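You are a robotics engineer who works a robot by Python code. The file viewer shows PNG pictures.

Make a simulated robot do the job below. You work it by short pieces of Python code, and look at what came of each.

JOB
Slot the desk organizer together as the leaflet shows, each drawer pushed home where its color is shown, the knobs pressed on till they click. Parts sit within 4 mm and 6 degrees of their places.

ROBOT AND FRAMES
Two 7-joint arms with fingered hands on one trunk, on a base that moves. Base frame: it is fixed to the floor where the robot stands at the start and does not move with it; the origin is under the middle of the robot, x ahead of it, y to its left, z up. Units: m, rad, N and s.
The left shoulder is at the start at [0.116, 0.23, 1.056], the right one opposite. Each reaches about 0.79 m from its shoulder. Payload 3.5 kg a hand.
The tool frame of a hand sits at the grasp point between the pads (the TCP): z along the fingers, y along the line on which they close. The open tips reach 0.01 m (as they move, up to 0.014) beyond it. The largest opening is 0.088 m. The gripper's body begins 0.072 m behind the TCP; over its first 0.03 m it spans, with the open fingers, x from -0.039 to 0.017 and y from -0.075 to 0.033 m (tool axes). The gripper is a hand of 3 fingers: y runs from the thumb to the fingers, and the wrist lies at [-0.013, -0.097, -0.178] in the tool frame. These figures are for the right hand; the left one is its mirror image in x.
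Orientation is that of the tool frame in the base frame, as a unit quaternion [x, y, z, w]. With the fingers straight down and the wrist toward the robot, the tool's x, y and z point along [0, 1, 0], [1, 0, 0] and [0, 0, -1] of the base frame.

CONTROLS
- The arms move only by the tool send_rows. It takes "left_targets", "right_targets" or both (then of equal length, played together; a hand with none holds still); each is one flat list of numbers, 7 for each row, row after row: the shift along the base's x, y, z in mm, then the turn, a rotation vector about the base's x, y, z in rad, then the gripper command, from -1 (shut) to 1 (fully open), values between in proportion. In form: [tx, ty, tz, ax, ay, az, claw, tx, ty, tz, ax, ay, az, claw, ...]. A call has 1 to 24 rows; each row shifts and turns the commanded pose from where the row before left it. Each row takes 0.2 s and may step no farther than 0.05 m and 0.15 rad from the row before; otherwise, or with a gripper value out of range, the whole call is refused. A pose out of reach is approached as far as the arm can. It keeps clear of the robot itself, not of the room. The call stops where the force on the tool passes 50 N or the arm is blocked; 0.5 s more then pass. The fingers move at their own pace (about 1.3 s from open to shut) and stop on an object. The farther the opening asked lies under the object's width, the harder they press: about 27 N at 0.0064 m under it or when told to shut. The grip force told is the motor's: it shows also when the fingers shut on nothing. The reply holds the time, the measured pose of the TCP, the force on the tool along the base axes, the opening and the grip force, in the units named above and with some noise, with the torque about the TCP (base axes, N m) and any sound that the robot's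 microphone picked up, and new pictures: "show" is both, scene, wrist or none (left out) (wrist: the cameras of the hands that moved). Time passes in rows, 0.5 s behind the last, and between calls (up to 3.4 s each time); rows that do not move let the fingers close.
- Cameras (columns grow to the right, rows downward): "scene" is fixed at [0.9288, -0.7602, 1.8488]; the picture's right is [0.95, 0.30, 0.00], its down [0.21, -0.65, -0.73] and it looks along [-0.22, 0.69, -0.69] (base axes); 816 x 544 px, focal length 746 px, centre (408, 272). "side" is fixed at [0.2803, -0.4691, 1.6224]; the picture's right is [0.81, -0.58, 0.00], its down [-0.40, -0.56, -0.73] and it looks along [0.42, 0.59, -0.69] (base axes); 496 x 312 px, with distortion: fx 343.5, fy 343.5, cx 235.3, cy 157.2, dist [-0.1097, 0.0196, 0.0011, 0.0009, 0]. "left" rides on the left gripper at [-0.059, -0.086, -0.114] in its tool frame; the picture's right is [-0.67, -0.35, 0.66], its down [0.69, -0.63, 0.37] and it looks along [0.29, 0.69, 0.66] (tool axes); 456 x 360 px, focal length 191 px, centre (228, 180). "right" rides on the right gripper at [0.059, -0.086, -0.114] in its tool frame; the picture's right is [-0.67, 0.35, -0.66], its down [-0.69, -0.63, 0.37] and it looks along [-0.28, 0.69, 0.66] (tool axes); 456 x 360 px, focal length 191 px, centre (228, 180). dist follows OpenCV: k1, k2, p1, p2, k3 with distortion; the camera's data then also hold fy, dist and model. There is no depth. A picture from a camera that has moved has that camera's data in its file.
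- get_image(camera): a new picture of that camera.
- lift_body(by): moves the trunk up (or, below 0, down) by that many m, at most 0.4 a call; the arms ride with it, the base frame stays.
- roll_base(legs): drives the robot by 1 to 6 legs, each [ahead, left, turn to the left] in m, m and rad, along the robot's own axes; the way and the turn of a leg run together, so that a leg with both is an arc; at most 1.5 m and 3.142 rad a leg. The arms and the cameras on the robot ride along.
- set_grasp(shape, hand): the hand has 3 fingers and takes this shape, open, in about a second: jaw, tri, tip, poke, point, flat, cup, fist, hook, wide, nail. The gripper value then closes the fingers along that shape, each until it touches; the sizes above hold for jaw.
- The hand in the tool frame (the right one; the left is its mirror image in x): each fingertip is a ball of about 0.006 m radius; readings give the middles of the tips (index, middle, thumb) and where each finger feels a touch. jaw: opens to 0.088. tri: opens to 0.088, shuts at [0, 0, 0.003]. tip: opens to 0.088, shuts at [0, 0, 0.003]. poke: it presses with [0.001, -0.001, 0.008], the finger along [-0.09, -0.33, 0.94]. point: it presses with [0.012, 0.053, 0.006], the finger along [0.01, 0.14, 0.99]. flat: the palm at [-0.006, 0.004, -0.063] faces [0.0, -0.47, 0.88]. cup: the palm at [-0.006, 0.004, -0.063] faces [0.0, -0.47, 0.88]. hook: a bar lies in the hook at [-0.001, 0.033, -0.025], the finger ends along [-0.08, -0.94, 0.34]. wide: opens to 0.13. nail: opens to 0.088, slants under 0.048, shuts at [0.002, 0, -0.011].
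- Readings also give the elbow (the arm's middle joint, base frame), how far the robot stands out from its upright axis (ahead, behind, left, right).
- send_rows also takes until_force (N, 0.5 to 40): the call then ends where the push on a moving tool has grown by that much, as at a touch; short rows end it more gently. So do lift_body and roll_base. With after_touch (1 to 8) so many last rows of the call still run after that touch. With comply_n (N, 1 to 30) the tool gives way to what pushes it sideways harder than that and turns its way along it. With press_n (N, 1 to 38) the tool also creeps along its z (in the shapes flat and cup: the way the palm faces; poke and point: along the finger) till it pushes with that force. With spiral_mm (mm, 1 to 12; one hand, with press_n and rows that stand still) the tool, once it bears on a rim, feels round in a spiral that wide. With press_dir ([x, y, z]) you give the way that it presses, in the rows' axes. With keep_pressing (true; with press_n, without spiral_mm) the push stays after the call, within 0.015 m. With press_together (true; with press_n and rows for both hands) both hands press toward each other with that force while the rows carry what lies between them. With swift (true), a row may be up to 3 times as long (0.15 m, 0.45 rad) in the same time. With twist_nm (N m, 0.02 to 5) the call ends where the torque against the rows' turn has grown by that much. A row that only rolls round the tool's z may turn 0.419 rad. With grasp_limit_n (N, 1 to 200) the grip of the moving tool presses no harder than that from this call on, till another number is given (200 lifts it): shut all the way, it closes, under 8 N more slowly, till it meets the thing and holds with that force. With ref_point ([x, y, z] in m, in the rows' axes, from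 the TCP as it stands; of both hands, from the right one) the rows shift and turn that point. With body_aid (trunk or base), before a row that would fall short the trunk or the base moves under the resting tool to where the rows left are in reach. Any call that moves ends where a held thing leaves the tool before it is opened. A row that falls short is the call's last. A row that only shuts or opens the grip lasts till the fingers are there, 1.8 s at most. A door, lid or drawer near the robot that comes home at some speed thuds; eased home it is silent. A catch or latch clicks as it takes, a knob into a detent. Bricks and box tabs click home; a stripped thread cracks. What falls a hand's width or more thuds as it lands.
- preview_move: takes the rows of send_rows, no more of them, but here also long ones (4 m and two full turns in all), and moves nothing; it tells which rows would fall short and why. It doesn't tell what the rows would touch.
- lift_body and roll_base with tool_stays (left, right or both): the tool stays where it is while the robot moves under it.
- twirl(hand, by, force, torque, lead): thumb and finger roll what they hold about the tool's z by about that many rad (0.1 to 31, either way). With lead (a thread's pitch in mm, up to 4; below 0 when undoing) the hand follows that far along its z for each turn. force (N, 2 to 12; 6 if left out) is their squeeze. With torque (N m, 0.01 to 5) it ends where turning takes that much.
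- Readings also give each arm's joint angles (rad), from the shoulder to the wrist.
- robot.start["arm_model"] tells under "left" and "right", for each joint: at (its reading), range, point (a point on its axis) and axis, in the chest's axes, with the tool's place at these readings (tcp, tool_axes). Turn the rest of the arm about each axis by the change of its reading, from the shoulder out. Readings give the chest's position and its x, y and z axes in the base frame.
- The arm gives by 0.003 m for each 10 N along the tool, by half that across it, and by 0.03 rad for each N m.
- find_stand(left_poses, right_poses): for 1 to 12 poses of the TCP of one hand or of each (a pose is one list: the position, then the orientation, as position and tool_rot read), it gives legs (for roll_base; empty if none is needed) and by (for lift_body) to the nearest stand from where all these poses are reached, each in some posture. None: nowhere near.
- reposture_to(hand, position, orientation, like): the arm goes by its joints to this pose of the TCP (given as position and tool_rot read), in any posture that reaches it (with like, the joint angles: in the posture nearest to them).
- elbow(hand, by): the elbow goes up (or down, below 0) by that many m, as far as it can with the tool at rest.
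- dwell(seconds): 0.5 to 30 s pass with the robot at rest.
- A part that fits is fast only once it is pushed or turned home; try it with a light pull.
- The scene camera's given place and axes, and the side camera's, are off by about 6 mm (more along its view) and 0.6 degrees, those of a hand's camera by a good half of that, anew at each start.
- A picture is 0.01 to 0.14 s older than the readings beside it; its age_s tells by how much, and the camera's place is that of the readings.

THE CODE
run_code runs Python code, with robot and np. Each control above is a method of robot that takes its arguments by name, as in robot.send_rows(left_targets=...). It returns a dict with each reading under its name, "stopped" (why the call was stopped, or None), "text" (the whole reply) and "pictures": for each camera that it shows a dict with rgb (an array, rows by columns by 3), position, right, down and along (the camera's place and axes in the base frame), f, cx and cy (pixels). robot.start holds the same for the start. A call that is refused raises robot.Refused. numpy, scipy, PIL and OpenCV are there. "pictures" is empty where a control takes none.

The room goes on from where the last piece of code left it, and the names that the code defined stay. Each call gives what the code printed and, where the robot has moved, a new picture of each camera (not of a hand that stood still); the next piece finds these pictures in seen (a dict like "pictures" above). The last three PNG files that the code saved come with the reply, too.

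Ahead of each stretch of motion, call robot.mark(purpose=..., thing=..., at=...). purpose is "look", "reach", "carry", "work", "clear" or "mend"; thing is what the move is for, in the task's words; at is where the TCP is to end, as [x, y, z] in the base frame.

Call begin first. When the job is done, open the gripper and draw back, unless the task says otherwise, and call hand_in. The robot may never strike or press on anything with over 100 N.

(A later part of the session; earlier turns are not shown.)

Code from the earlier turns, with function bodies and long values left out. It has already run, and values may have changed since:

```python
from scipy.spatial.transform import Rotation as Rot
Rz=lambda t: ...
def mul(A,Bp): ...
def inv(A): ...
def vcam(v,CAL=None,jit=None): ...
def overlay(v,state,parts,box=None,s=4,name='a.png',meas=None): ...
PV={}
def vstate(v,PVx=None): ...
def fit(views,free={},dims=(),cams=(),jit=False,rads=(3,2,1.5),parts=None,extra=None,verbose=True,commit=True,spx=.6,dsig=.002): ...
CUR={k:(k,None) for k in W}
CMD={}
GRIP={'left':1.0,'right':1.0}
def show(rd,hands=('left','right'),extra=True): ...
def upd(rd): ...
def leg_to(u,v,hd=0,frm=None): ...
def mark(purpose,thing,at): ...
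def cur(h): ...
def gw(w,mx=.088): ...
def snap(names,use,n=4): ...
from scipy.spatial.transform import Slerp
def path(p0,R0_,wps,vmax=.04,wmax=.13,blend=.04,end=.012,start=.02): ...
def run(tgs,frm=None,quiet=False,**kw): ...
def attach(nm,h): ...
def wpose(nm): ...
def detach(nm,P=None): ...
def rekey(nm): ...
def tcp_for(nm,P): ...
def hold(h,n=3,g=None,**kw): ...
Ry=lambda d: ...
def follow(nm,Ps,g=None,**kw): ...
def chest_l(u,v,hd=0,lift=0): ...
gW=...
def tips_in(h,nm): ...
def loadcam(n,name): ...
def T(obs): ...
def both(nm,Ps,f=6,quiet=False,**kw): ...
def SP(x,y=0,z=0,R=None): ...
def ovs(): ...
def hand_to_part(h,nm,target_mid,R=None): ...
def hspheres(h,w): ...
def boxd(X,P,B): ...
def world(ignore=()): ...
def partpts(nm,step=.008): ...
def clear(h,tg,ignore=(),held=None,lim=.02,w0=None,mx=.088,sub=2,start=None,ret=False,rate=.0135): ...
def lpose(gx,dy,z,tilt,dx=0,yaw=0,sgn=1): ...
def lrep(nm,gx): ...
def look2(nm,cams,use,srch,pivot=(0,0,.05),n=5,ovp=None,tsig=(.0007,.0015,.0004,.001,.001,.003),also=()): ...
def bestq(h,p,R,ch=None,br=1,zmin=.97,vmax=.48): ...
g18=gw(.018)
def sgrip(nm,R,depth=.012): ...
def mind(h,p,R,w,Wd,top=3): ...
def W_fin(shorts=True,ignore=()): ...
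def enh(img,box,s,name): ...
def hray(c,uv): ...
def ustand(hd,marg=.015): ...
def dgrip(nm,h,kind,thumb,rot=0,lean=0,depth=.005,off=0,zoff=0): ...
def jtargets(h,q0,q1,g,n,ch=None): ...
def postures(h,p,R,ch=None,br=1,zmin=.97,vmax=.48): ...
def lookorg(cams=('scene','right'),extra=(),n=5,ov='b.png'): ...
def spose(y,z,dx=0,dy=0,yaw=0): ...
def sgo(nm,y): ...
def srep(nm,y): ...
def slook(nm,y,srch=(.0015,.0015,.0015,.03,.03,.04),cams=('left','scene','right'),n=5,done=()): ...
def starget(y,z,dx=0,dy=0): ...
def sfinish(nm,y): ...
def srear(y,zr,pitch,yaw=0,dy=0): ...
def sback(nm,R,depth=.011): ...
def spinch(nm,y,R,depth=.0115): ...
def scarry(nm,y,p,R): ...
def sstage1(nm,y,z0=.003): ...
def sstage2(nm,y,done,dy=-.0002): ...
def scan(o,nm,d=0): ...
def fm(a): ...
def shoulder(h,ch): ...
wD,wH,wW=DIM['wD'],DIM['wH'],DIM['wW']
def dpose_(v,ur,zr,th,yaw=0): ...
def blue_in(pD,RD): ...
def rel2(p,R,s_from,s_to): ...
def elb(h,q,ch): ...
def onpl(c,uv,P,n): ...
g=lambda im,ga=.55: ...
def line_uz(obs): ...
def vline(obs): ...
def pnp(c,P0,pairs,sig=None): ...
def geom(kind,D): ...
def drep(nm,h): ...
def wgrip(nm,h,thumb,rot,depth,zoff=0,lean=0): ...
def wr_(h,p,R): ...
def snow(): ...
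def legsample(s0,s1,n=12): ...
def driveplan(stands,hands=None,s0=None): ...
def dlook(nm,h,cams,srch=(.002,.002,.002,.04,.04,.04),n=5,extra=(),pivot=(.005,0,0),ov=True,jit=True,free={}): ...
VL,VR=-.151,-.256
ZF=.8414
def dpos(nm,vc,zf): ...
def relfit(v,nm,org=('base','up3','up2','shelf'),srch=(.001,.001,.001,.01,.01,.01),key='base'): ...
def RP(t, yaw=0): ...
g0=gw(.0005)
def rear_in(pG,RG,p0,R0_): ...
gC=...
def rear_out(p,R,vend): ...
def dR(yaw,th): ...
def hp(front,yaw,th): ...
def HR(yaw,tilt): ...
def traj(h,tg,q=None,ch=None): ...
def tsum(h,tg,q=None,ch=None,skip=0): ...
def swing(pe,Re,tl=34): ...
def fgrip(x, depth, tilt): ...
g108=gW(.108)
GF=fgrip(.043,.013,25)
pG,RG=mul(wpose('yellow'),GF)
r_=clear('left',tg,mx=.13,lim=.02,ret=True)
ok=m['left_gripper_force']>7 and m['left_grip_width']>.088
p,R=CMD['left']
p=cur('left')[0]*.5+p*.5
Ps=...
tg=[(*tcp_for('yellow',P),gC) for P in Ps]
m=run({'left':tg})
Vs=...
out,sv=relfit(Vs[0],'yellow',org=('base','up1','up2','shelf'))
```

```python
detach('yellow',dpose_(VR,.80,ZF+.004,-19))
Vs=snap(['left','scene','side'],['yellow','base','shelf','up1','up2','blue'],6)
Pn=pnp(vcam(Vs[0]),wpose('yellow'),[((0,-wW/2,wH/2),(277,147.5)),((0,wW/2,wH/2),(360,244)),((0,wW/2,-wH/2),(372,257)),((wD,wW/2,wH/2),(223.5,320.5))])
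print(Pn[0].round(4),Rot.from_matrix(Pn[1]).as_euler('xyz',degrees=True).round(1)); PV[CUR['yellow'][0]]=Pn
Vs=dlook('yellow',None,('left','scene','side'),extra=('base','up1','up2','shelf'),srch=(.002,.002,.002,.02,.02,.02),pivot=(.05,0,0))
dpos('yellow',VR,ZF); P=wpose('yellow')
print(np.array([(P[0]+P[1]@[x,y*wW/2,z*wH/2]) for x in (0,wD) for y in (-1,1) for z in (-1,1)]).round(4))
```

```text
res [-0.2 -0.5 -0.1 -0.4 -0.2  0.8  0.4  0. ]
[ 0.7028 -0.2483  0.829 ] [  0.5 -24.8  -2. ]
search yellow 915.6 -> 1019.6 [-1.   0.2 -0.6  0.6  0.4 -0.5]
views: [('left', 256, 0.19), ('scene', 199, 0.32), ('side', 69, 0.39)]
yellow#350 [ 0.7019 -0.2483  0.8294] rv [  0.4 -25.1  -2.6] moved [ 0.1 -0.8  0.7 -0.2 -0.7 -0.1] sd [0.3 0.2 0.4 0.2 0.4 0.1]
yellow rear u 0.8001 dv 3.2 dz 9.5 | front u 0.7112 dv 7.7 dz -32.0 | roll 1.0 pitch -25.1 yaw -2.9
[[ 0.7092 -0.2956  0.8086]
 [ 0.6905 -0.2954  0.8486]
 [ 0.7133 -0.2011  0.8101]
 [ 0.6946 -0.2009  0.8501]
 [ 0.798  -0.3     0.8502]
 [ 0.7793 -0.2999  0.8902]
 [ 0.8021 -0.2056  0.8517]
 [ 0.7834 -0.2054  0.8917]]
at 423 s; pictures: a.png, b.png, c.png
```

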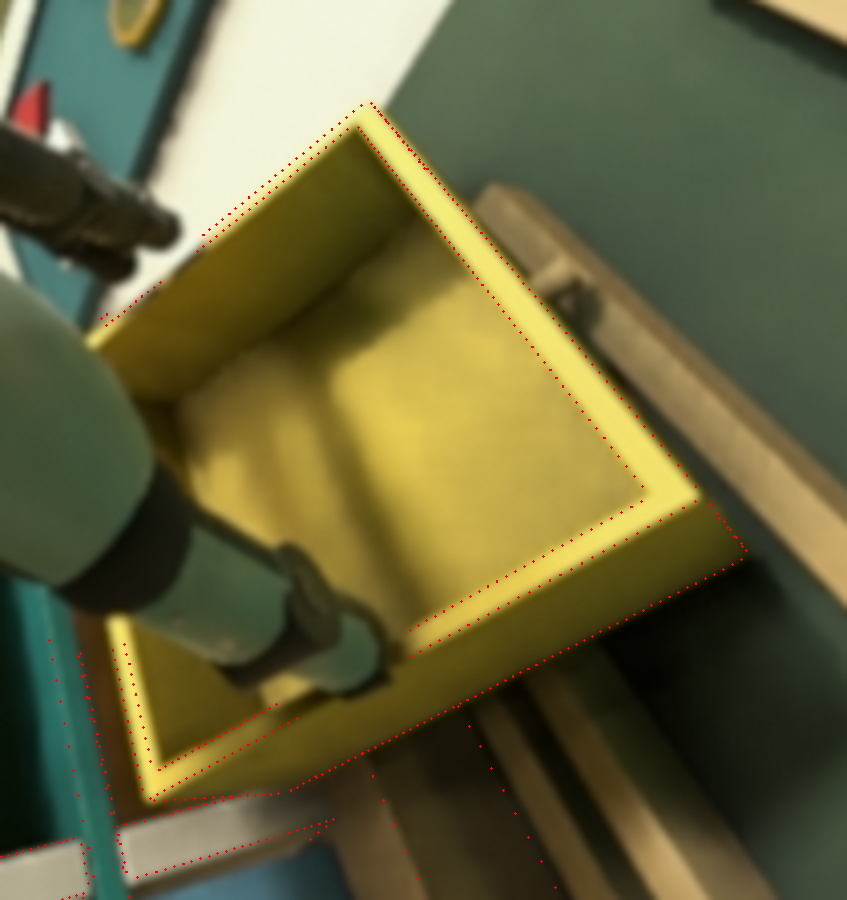

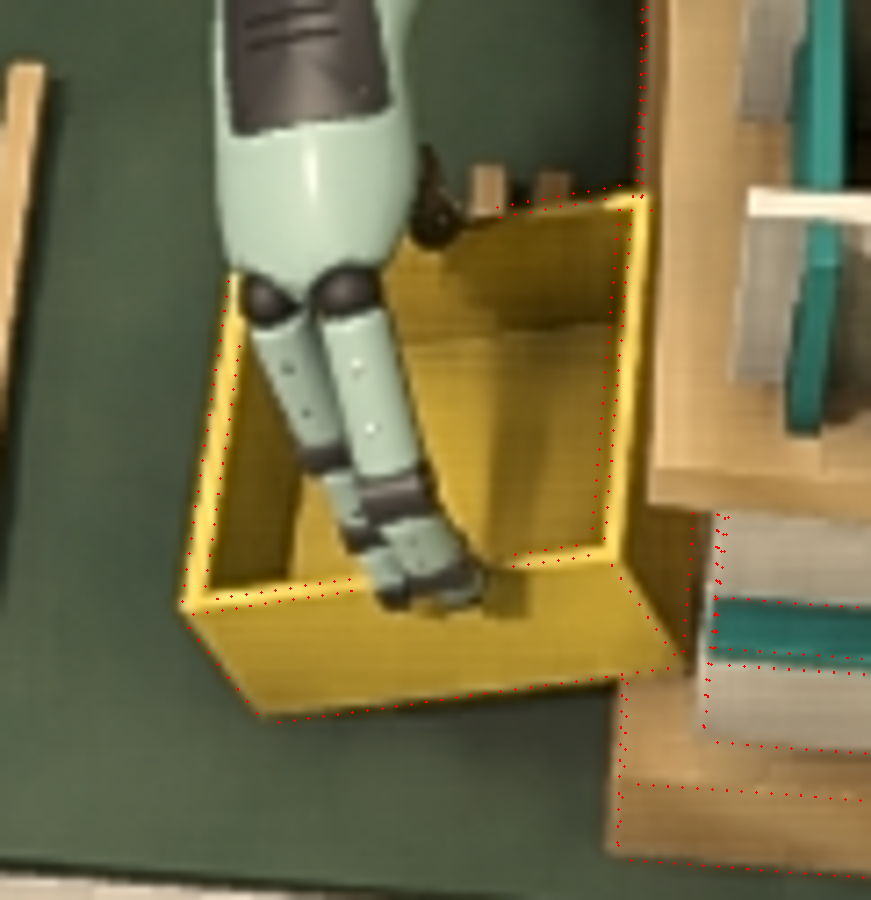

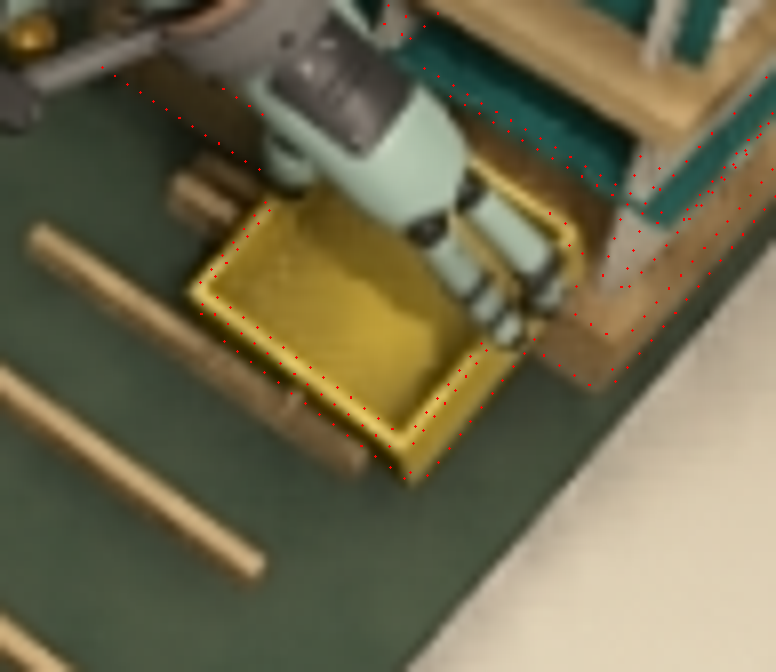

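```python
Vo=snap(['scene'],['base','top','shelf','up1','longA','longB','s1','s2','s3','s4'],8)
sv={k:PV[CUR[k][0]] for k in ('base','top')}
fit(Vo,{CUR['base'][0]:(.002,.002,.0001,.0001,.0001,.01),CUR['top'][0]:(.002,.002,.0003,.0001,.0001,.01)},rads=(2.5,1.5),jit=False)
overlay(Vo[0],vstate(Vo[0]),['base','top'],box=(440,280,600,510),s=4.2,name='a.png')
for k in sv: PV[CUR[k][0]]=sv[k]
PY0=dpose_(-.2528,.8005,.8478,-22.7,-2.7); PV[CUR['yellow'][0]]=PY0; dpos('yellow',VR,ZF)
def pinch_on(P,tilt,yaw=0,dep=.0115):
    R=RP(tilt,yaw); c=P[0]+P[1]@[.0026,0,wH/2-dep]; return c-R@np.array([.002,0,.003]),R
pG,RG=pinch_on(PY0,30,-2.7); print(pG.round(4),fm(mind('left',pG,RG,.018,world(()),4)))
gT=gw(.0008)
tl=[(*pinch_on(dpose_(VR,ur,zr,th),tilt),gT) for ur,zr,th,tilt in ((.80,.8445,-12,26),(.799,ZF,0,21),(.82,ZF,0,21),(.84,ZF,0,22))]
for t in tl: print(t[0].round(3),fm(mind('left',t[0],t[1],.005,world(('yellow',)),3)))
tp=[(np.array([.735,-.262,.90]),RP(30),g0),(np.array([.715,-.268,.89]),RP(50),g0),(np.array([.715,-.272,.868]),RP(66),g0),(np.array([.76,-.272,.868]),RP(66),g0),(np.array([.797,-.272,.868]),RP(66),g0)]
p,R=cur('left'); pHv=pG-RG[:,2]*.035
t0=path(p,R,[(p+[-.012,0,.022],R,1.),(pHv+[0,0,.01],RG,gW(.07))],vmax=.025,wmax=.14,blend=.01,start=.012,end=.012); print(len(t0)); clear('left',t0,mx=.13,lim=.02)
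s,q0=tsum('left',t0); print(s)
for S in ((.131,-.47,-33),(.13,-.50,-22),(.11,-.52,-11),(.14,-.48,-15)):
    ch=chest_l(*S,-.01); s,q=tsum('left',[t0[-1]]*3,q=q0,ch=ch); print(S,tsum('left',[(pG,RG,gT)]+tl+tp,q=q,ch=ch)[0])
```

```text
views: [('scene', 598, 0.24)]
base [ 0.8519 -0.2026  0.8414] rv [ 0.   0.  -0.6] moved [-1.5  0.8  0.   0.   0.  -0.5] sd [0.5 0.3 0.1 0.  0.  0.3]
top#309 [ 0.8518 -0.2031  0.9553] rv [ 0.  -0.1 -0.8] moved [ 0.3 -0.1  0.   0.   0.   0. ] sd [0.3 0.3 0.3 0.  0.  0.2]
yellow rear u 0.8005 dv 3.2 dz 6.4 | front u 0.7100 dv 7.5 dz -31.5 | roll 0.0 pitch -22.7 yaw -2.7
[ 0.6984 -0.246   0.8436] [(5.8, 'yellow', 'mid'), (6.0, 'rails', 'idx'), (16.3, 'table', 'idx'), (36.3, 'holdB', 'thumb')]
[ 0.698 -0.254  0.859] [(25.3, 'rails', 'idx'), (35.6, 'table', 'idx'), (48.1, 'holdB', 'thumb')]
[ 0.702 -0.254  0.877] [(40.3, 's3', 'cam'), (43.5, 'rails', 'idx'), (49.2, 's2', 'cam')]
[ 0.723 -0.254  0.877] [(21.6, 's3', 'cam'), (29.2, 'longA', 'cam'), (31.8, 's2', 'cam')]
[ 0.743 -0.254  0.877] [(9.2, 's3', 'cam'), (13.2, 'longA', 'cam'), (18.6, 's2', 'cam')]
14
left clear: yellow 4.3(thumb@0)
margin 0.89 (q3@13) min|q6| 1.41 maxstep 0.14 err 0.2 elz 1.07 end [1.9, 1.5, -1.7, 1.3, -1.8, 1.9, -0.3]
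(0.131, -0.47, -33) margin 0.05 (q4@7) min|q6| 1.21 maxstep 0.38 err 26.5 elz 1.10 end [2.0, 2.2, -1.9, 2.2, -2.3, 1.2, 0.8]
(0.13, -0.5, -22) margin 0.09 (q4@7) min|q6| 1.17 maxstep 0.40 err 0.0 elz 1.11 end [1.8, 1.9, -1.7, 2.1, -2.2, 1.2, 0.8]
(0.11, -0.52, -11) margin 0.30 (q4@7) min|q6| 1.21 maxstep 0.44 err 0.0 elz 1.09 end [1.8, 1.5, -1.5, 1.9, -2.2, 1.2, 0.7]
(0.14, -0.48, -15) margin 0.12 (q4@7) min|q6| 1.27 maxstep 0.42 err 0.0 elz 1.10 end [1.8, 1.6, -1.6, 2.1, -2.3, 1.3, 0.9]
at 423 s; pictures: a.png
```

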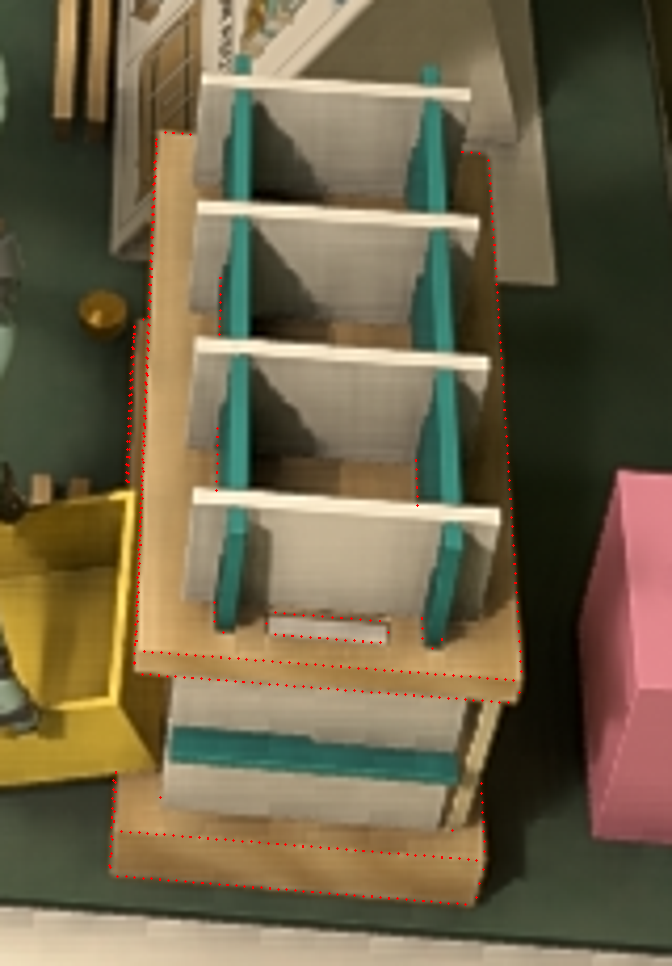

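```python
Pnew=(np.array([.8519,-.2027,.8414]),Rz(np.radians(-.65))); D=mul(Pnew,inv(wpose('base')))
for k in ('base','shelf','up1','up2','up3','back'): P=mul(D,wpose(k)); rekey(k); PV[CUR[k][0]]=P
PV[CUR['top'][0]]=(np.array([.8518,-.2029,.9553]),Rz(np.radians(-.7)))
YO=-.65
def slot(side,ur,z,th=0,dv=0,yaw=0):   # side +1 left, -1 right; ur: rear edge along the organizer's depth (0.803 = uprights' front)
    c=Pnew[0]+Pnew[1]@np.array([ur-.853,side*.0526+dv,0]); return dpose_(c[1],c[0],z,th,YO+yaw)
def spos(nm,side,zf,P=None):
    P=P or wpose(nm); Q=mul(inv(Pnew),P); rb=Q[0]+Q[1]@[wD,0,-wH/2]; fb=Q[0]+Q[1]@[0,0,-wH/2]; e=Rot.from_matrix(Q[1]).as_euler('xyz',degrees=True)
    print('%s rear in %.1f dv %.1f dz %.1f | front in %.1f dv %.1f dz %.1f | roll %.1f pitch %.1f yaw %.1f'%(nm,(rb[0]+.05)*1e3,(rb[1]-side*.0526)*1e3,(rb[2]+.8414-zf)*1e3,(fb[0]+.05)*1e3,(fb[1]-side*.0526)*1e3,(fb[2]+.8414-zf)*1e3,*e))
rekey('blue'); PV[CUR['blue'][0]]=slot(1,.905,ZF); spos('yellow',-1,ZF)
r_=clear('left',t0,mx=.13,lim=.02,ret=True); assert min(v[0] for v in r_.values())>.002
mark('mend','yellow drawer',pG)
t0=[(a,b,gW(.088)) for a,b,c in t0]
m=run({'left':t0},quiet=True)
rd=upd(robot.set_grasp(shape='jaw',hand='left')); GRIP['left']=1.
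rd=upd(robot.roll_base(legs=[leg_to(.10,-.54,np.radians(-11))],tool_stays='left')); print(rd['stopped']); show(rd,['left']); print(snow())
Vs=dlook('yellow',None,('left','scene'),extra=('base','up1','up2','shelf'),srch=(.001,.001,.001,.01,.01,.01),pivot=(.05,0,0)); spos('yellow',-1,ZF)
```

```text
yellow rear in -0.8 dv 1.9 dz 6.4 | front in -91.3 dv 5.2 dz -31.5 | roll 0.0 pitch -22.7 yaw -2.1
None
left p [ 0.6799 -0.2467  0.8812] y [-0.865  0.038 -0.5  ] z [ 0.499 -0.026 -0.866] F [-0.6 -0.8  0.7] M [-0.   -0.01  0.02] w 0.0823 gf 0.0
   q [ 1.89  1.66 -1.57  1.78 -1.84  1.89  0.04] el [ 0.433 -0.098  1.113] tips [[-0.0051, 0.0479, 0.0024], [0.0092, 0.0492, 0.0035], [-0.0006, -0.0508, 0.0002]]
(np.float64(0.09789530727755175), np.float64(-0.5394049673603625), np.float64(-10.879578220614858))
search yellow 787.5 -> 865.0 [0.1 0.6 0.7 1.5 1.  0. ]
views: [('left', 259, 0.16), ('scene', 213, 0.25)]
yellow#358 [ 0.7006 -0.2475  0.8314] rv [  0.8 -22.2  -2.7] moved [-0.7 -0.4 -0.4 -0.2 -0.5  0.1] sd [0.3 0.3 0.5 0.2 0.7 0.2]
yellow rear in -1.6 dv 2.5 dz 6.7 | front in -92.4 dv 6.3 dz -30.4 | roll 1.4 pitch -22.2 yaw -2.4
at 430 s; pictures: scene, right, left, side, a.png, b.png
```

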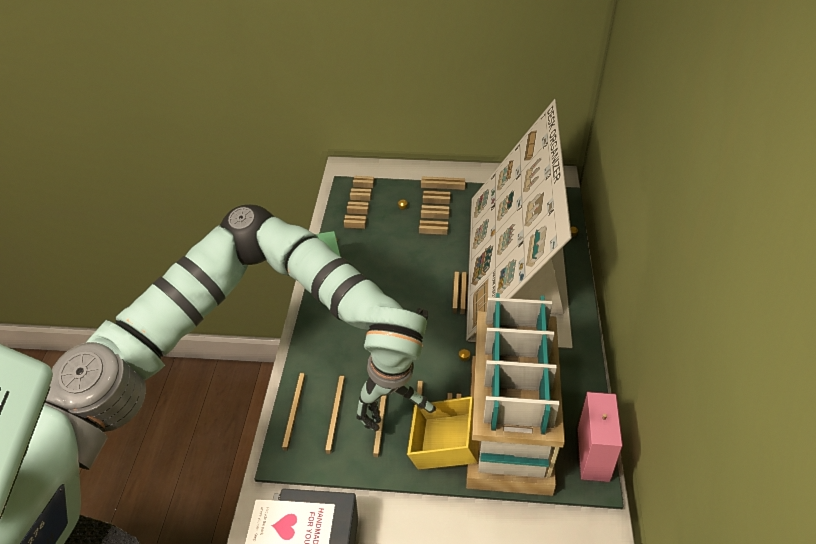

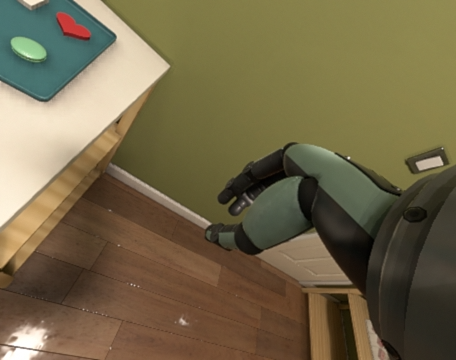

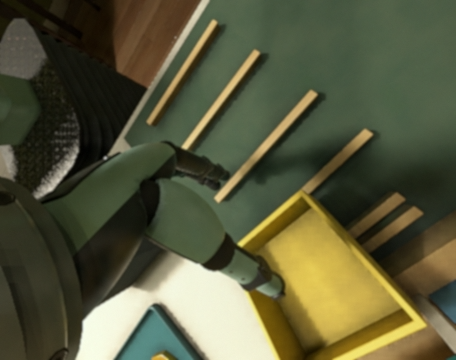

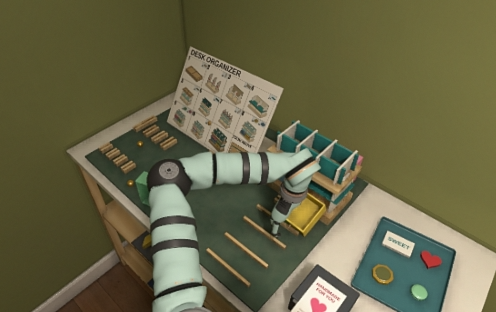

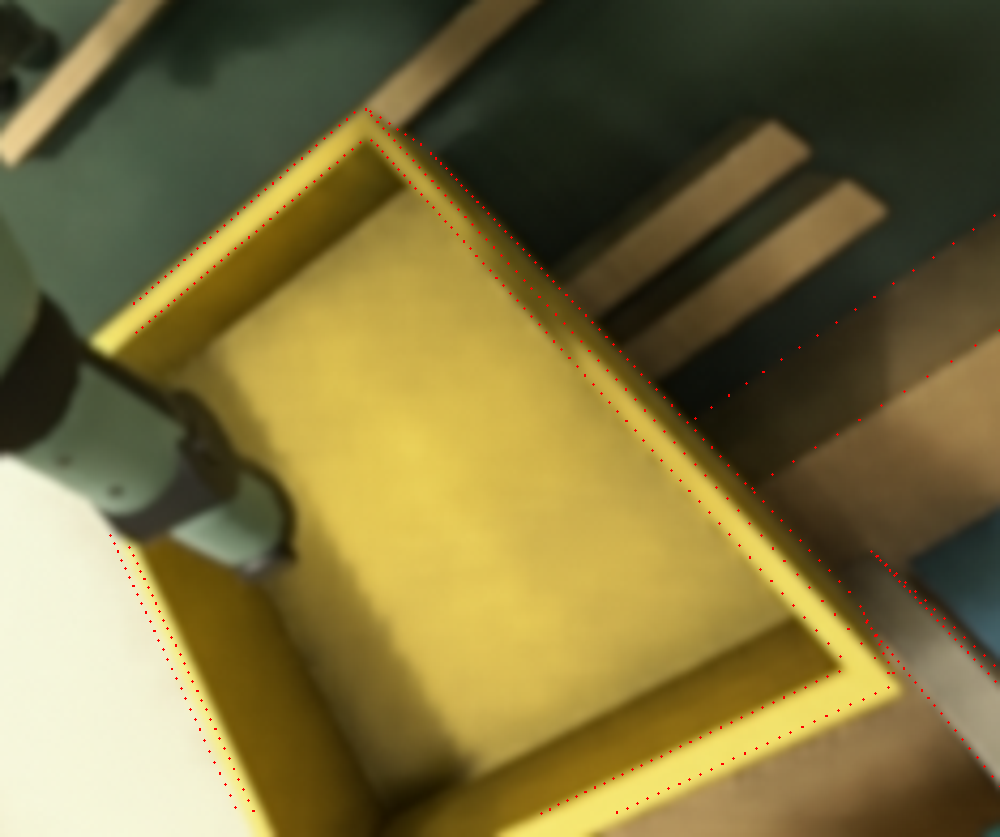

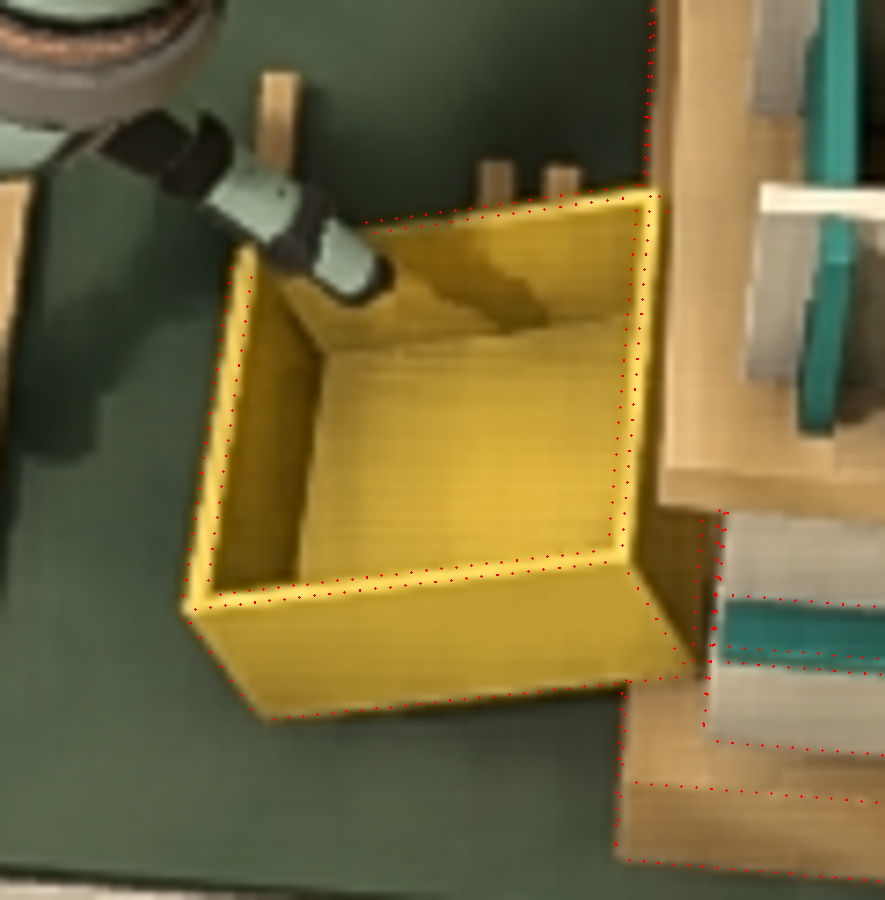

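```python
PY0=dpose_(-.2526,.8003,.8478,-22.4,-2.7); PV[CUR['yellow'][0]]=PY0
pG,RG=pinch_on(PY0,30,-2.7,.012); dn=-PY0[1][:,2]
tg=[(pG-dn*d,RG,g18) for d in (.038,.033,.027,.021,.014,.007,.002,0)]
r_=clear('left',tg,lim=.02,ret=True); print(r_); assert min(v[0] for v in r_.values())>.002
m=run({'left':tg},quiet=True); print(m['left_grip_width'],tips_in('left','yellow').tolist())
m=hold('left',3,g=gT,grasp_limit_n=7)
Vs=dlook('yellow','left',('left','scene'),extra=('base','up1','up2','shelf'),srch=(.001,.001,.001,.01,.02,.02),pivot=(.05,0,0)); spos('yellow',-1,ZF)
```

```text
{'yellow': (np.float64(0.005768233103773025), 'thumb', 7), 'rails': (np.float64(0.006110872768333281), 'idx', 7), 'table': (np.float64(0.016410872768333258), 'idx', 7)}
0.0188 [[-11.2, 7.9, 8.1], [-11.8, -7.0, 7.8], [19.0, 3.0, 13.1]]
left p [ 0.699  -0.245   0.8435] y [-0.866  0.039 -0.499] z [ 0.498 -0.025 -0.867] F [-0.1 -0.5  0.1] M [-0.    0.03  0.02] w 0.0017 gf 7.5
   q [ 1.8   1.59 -1.57  1.7  -1.82  1.77  0.06] el [ 0.449 -0.107  1.096] tips [[-0.0055, 0.0045, 0.0034], [0.0098, 0.0049, 0.0028], [-0.0003, -0.0084, 0.0025]]
  > left_mean force: [-0.2, -0.24, -0.11]
  > left_touch: [[-0.0054, 0.001, 0.0037], [0.0094, 0.0019, 0.0037], [-0.0004, -0.0044, 0.0022]]
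  > right_mean force: [0.02, 0.01, -0.05]
  > left joints allow a turn about the tool's z of: [1.92, -2.269]
   err mm [-0.  -0.1 -0.2] deg [ 0.11  0.04 -0.05]
search yellow 594.3 -> 726.5 [ 1.2 -0.  -1.1  1.7  0.8 -0. ]
views: [('left', 249, 0.34), ('scene', 195, 0.24)]
yellow#359 [ 0.7024 -0.2477  0.8313] rv [  1.3 -21.7  -2.8] moved [ 0.2 -0.3  0.8  0.  -0.2  0.3] sd [0.3 0.2 0.5 0.2 0.6 0.2]
yellow [ 0.7024 -0.2477  0.8313] x [ 0.928 -0.051  0.369] z [-0.37  -0.013  0.929]
 tips [[-2.8, 8.2, 8.4], [-3.2, -7.0, 9.4], [9.8, 3.2, 11.3]]
 touch [[0.7, 8.2, 8.6], [-0.1, -6.6, 8.9], [5.8, 3.3, 11.0]] x in tool [ 0.009 -0.989  0.145] y in tool [-0.999 -0.013 -0.03 ]
yellow rear in 0.4 dv 2.3 dz 5.6 | front in -90.8 dv 6.3 dz -30.6 | roll 1.9 pitch -21.6 yaw -2.5
at 434 s; pictures: scene, left, side, a.png, b.png
```

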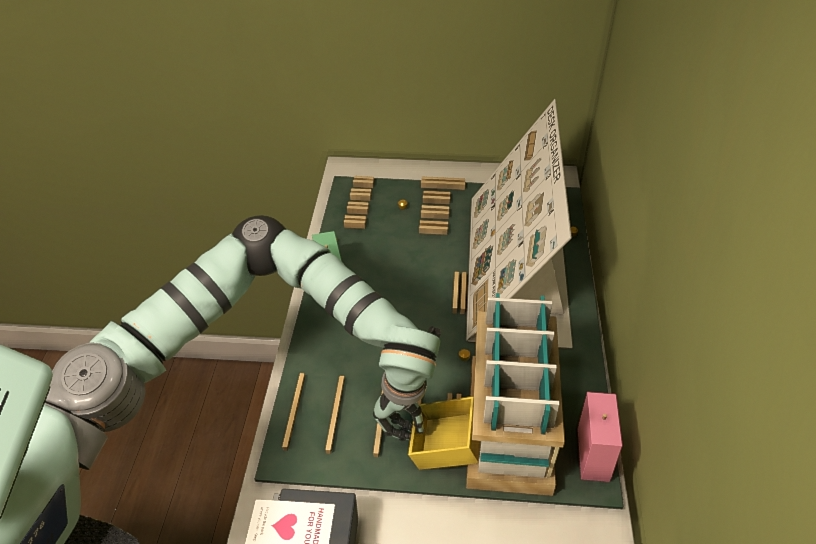

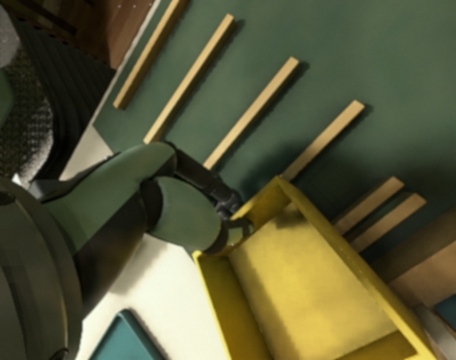

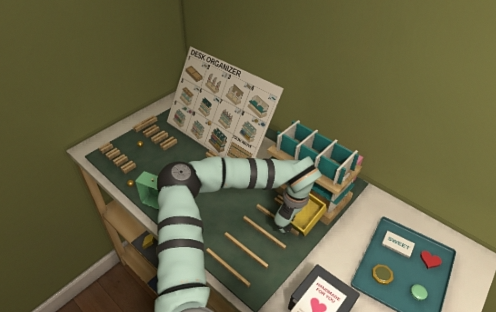

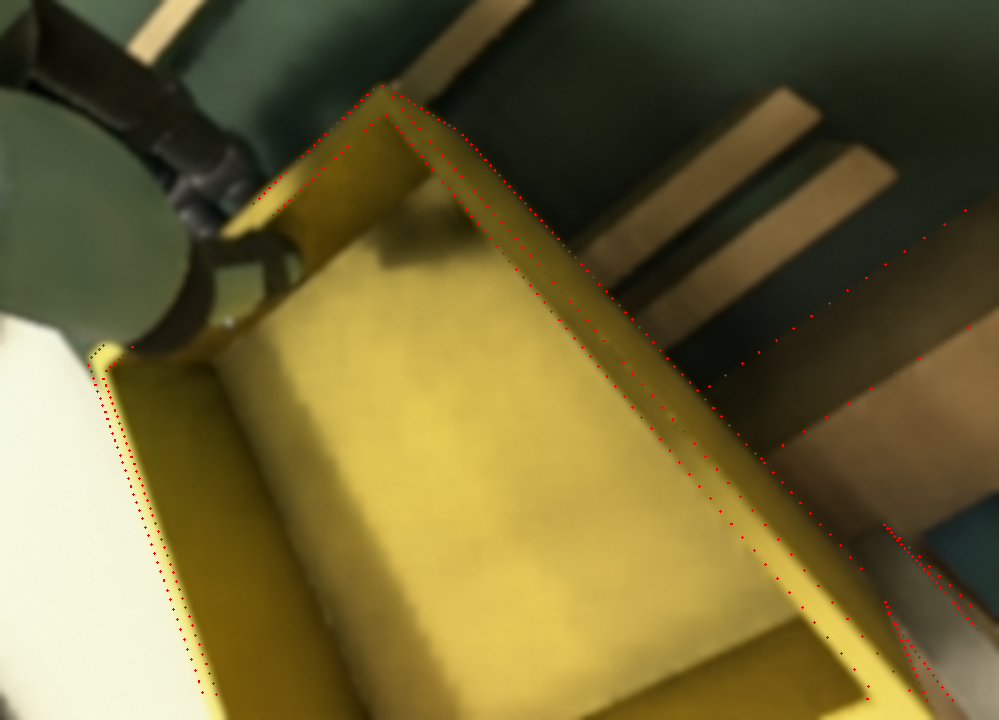

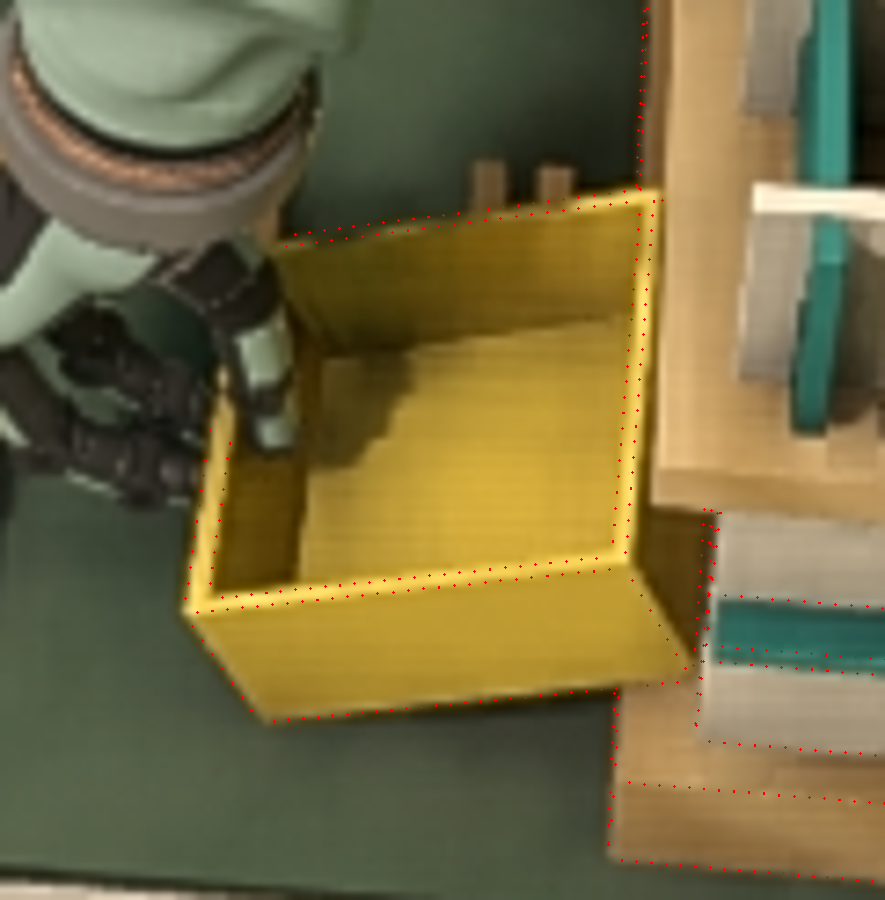

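```python
p,R=cur('left'); P=wpose('yellow'); cpin=P[1].T@(p+R@np.array([.002,-.001,.003])-P[0]); print(cpin.round(4))
def pin(P,tilt,yaw): R=RP(tilt,yaw); return (P[0]+P[1]@cpin-R@np.array([.002,-.001,.003]),R,gT)
tg=[pin(slot(-1,ur,ZF+z,th,dv,yw),tilt,YO+yw) for ur,z,th,dv,yw,tilt in ((.8015,.0052,-19.5,.002,-2.2,29),(.8005,.004,-15,.0016,-1.7,27),(.800,.0025,-10,.001,-1.1,24.5),(.7995,.001,-5,.0005,-.5,22),(.7995,0,-1,0,0,20.5),(.7995,0,.5,0,0,20))]
clear('left',tg,ignore=('yellow',)); print([t[0].round(4).tolist() for t in tg])
mark('carry','yellow drawer',(.743,VR,.877))
m=run({'left':tg})
PV[CUR['yellow'][0]]=slot(-1,.7995,ZF,.5); attach('yellow','left')
Vs=dlook('yellow','left',('left','scene'),extra=('base','up1','up2','shelf'),srch=(.0015,.0015,.0015,.02,.03,.03),pivot=(.003,0,.01)); spos('yellow',-1,ZF)
```

```text
[0.0026 0.0008 0.0098]
left clear: rails 11.9(idx@0)
[[0.6971, -0.2448, 0.8469], [0.6962, -0.2461, 0.8537], [0.6967, -0.2478, 0.861], [0.6979, -0.2493, 0.8682], [0.6998, -0.2507, 0.8741], [0.7006, -0.2508, 0.8766]]
left p [ 0.7007 -0.2497  0.8776] y [-0.937  0.008 -0.35 ] z [ 0.35  -0.001 -0.937] F [-0.7 -0.2 -0.7] M [0.   0.06 0.02] w 0.0017 gf 7.6
   q [ 1.92  1.49 -1.63  1.51 -1.84  2.09 -0.13] el [ 0.472 -0.129  1.107] tips [[-0.0055, 0.0045, 0.0034], [0.0098, 0.0049, 0.0028], [-0.0003, -0.0084, 0.0025]]
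  > left_touch: [[-0.0052, 0.0009, 0.0033], [0.0101, 0.0005, 0.0038], [0.0004, -0.0046, 0.0014]]
  > left joints allow a turn about the tool's z of: [2.269, -2.094]
   err mm [0.1 1.  1. ] deg [ 0.1  -0.48  0.17]
search yellow 362.9 -> 587.8 [-1.6 -0.7 -2.5  4.2 -2.9 -0.4]
views: [('left', 266, 0.26), ('scene', 192, 0.26)]
yellow#361 [0.0024 0.004  0.0108] rv [ 118.6 -121.1   18.9] moved [ 0.5 -0.1  0.8  1.1  0.3 -0.4] sd [0.3 0.2 0.7 0.7 0.2 0.2]
yellow [ 0.7007 -0.2521  0.866 ] x [0.996 0.018 0.084] z [-0.084 -0.038  0.996]
 tips [[-2.2, 8.2, 6.8], [-3.2, -7.1, 7.8], [9.8, 2.8, 11.3]]
 touch [[1.2, 7.8, 7.8], [1.3, -7.5, 8.0], [5.8, 2.2, 11.4]] x in tool [-0.026 -0.963  0.269] y in tool [-0.999  0.015 -0.042]
yellow rear in -1.0 dv 5.2 dz 10.9 | front in -98.8 dv 2.4 dz 2.6 | roll 2.1 pitch -4.8 yaw 1.7
at 436 s; pictures: scene, left, side, a.png, b.png
```

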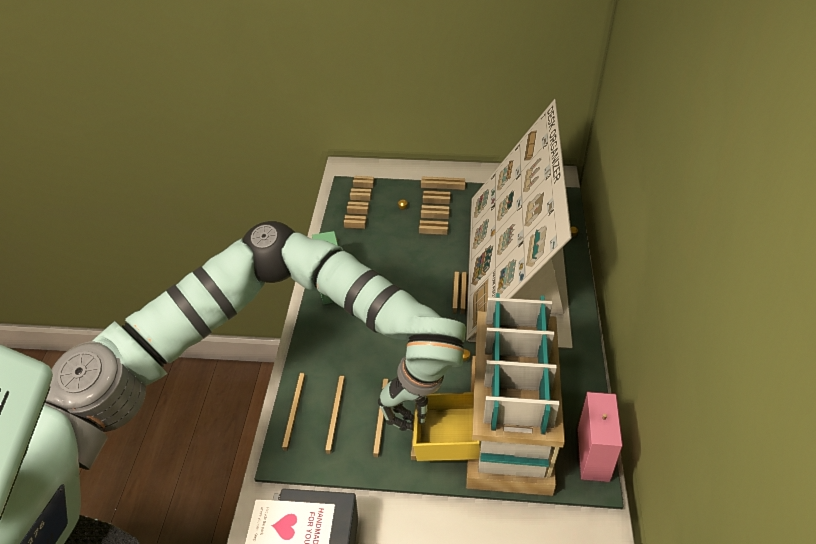

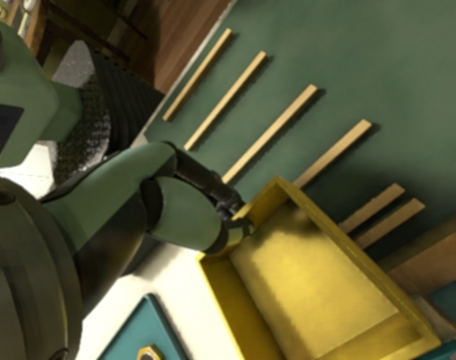

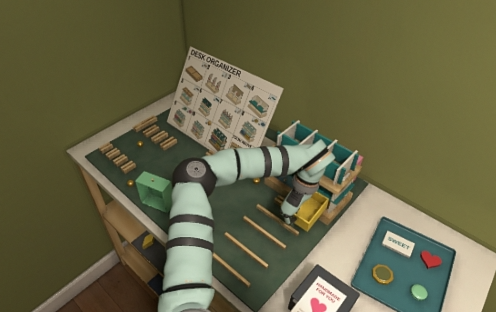

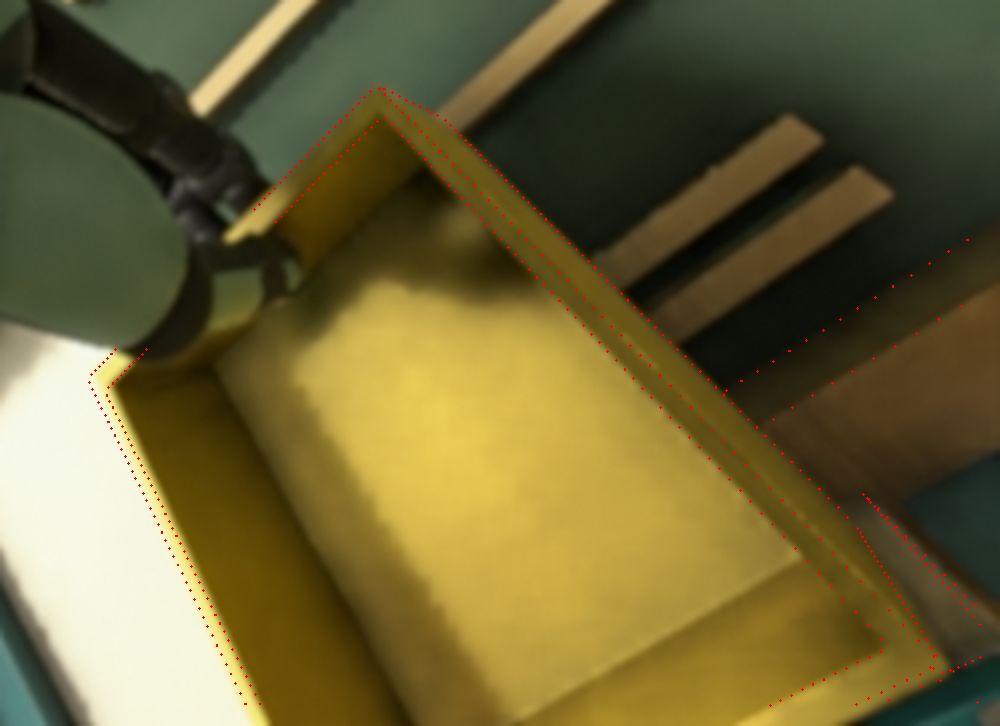

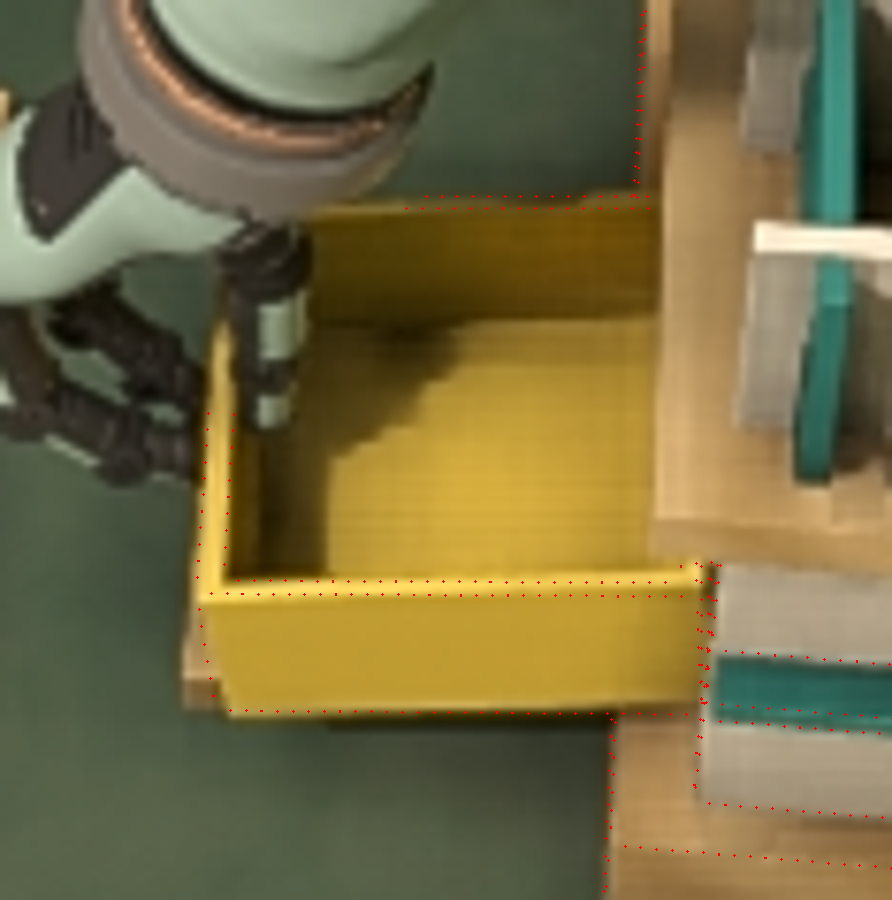

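```python
P=wpose('yellow'); P1=slot(-1,.7985,ZF+.0012,.3)
half=((P[0]+P1[0])/2+[-.001,0,0],Slerp([0,1],Rot.from_matrix([P[1],P1[1]]))(.5).as_matrix())
m=follow('yellow',[half,P1])
Vs=dlook('yellow','left',('left','scene'),extra=('base','up1','up2','shelf'),srch=(.001,.001,.001,.015,.015,.015),pivot=(.003,0,.01)); spos('yellow',-1,ZF)
out,sv=relfit(Vs[0],'yellow',org=('base','up1','up2','shelf'))
overlay(Vs[0],vstate(Vs[0]),['yellow','up1','up2','base','shelf'],box=(350,240,456,360),s=7.5,name='c.png')
for k in sv: PV[CUR[k][0]]=sv[k]
for k in ('base','up2'): spos('yellow',-1,ZF,out[k])
```

```text
left p [ 0.6988 -0.2514  0.8763] y [-0.966  0.03  -0.259] z [ 0.257 -0.045 -0.965] F [-0.8  0.8 -0.7] M [-0.    0.04  0.01] w 0.0016 gf 7.2
   q [ 1.93  1.44 -1.67  1.41 -1.83  2.19 -0.28] el [ 0.484 -0.139  1.11 ] tips [[-0.0055, 0.0045, 0.0034], [0.0098, 0.0049, 0.0028], [-0.0003, -0.0084, 0.0025]]
  > left_touch: [[-0.0052, 0.0006, 0.0038], [0.0101, -0.0005, 0.0052], [-0.0001, -0.0051, 0.0015]]
  > left joints allow a turn about the tool's z of: [3.491, -2.269]
   err mm [-1.1 -0.5 -0.3] deg [ 0.05  0.39 -0.2 ]
search yellow 514.4 -> 644.3 [-0.8 -2.1  2.   1.5 -0.8  0.2]
views: [('left', 284, 0.31), ('scene', 193, 0.26)]
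yellow#362 [0.002  0.0024 0.013 ] rv [ 119.9 -122.9   17.6] moved [ 0.6  0.7  0.1  0.6  0.  -0.2] sd [0.2 0.2 0.6 0.6 0.2 0.1]
yellow [ 0.6997 -0.2539  0.8632] x [ 1.    -0.01   0.025] z [-0.025 -0.013  1.   ]
 tips [[-4.0, 8.1, 8.5], [-5.0, -7.2, 9.8], [8.2, 2.7, 12.7]]
 touch [[-0.1, 7.7, 9.0], [0.8, -7.7, 8.7], [4.7, 2.6, 12.9]] x in tool [-0.03  -0.972  0.233] y in tool [-0.998  0.017 -0.055]
yellow rear in -2.9 dv 0.1 dz 2.2 | front in -101.1 dv -0.0 dz -0.3 | roll 0.7 pitch -1.4 yaw 0.1
yellow rear in -2.2 dv 0.4 dz 2.9 | front in -100.2 dv -0.2 dz -1.6 | roll 0.8 pitch -2.6 yaw 0.4
yellow rear in -2.2 dv 0.3 dz 2.9 | front in -100.3 dv -0.3 dz -1.7 | roll 0.8 pitch -2.6 yaw 0.3
at 436 s; pictures: scene, left, side, a.png, b.png, c.png
```

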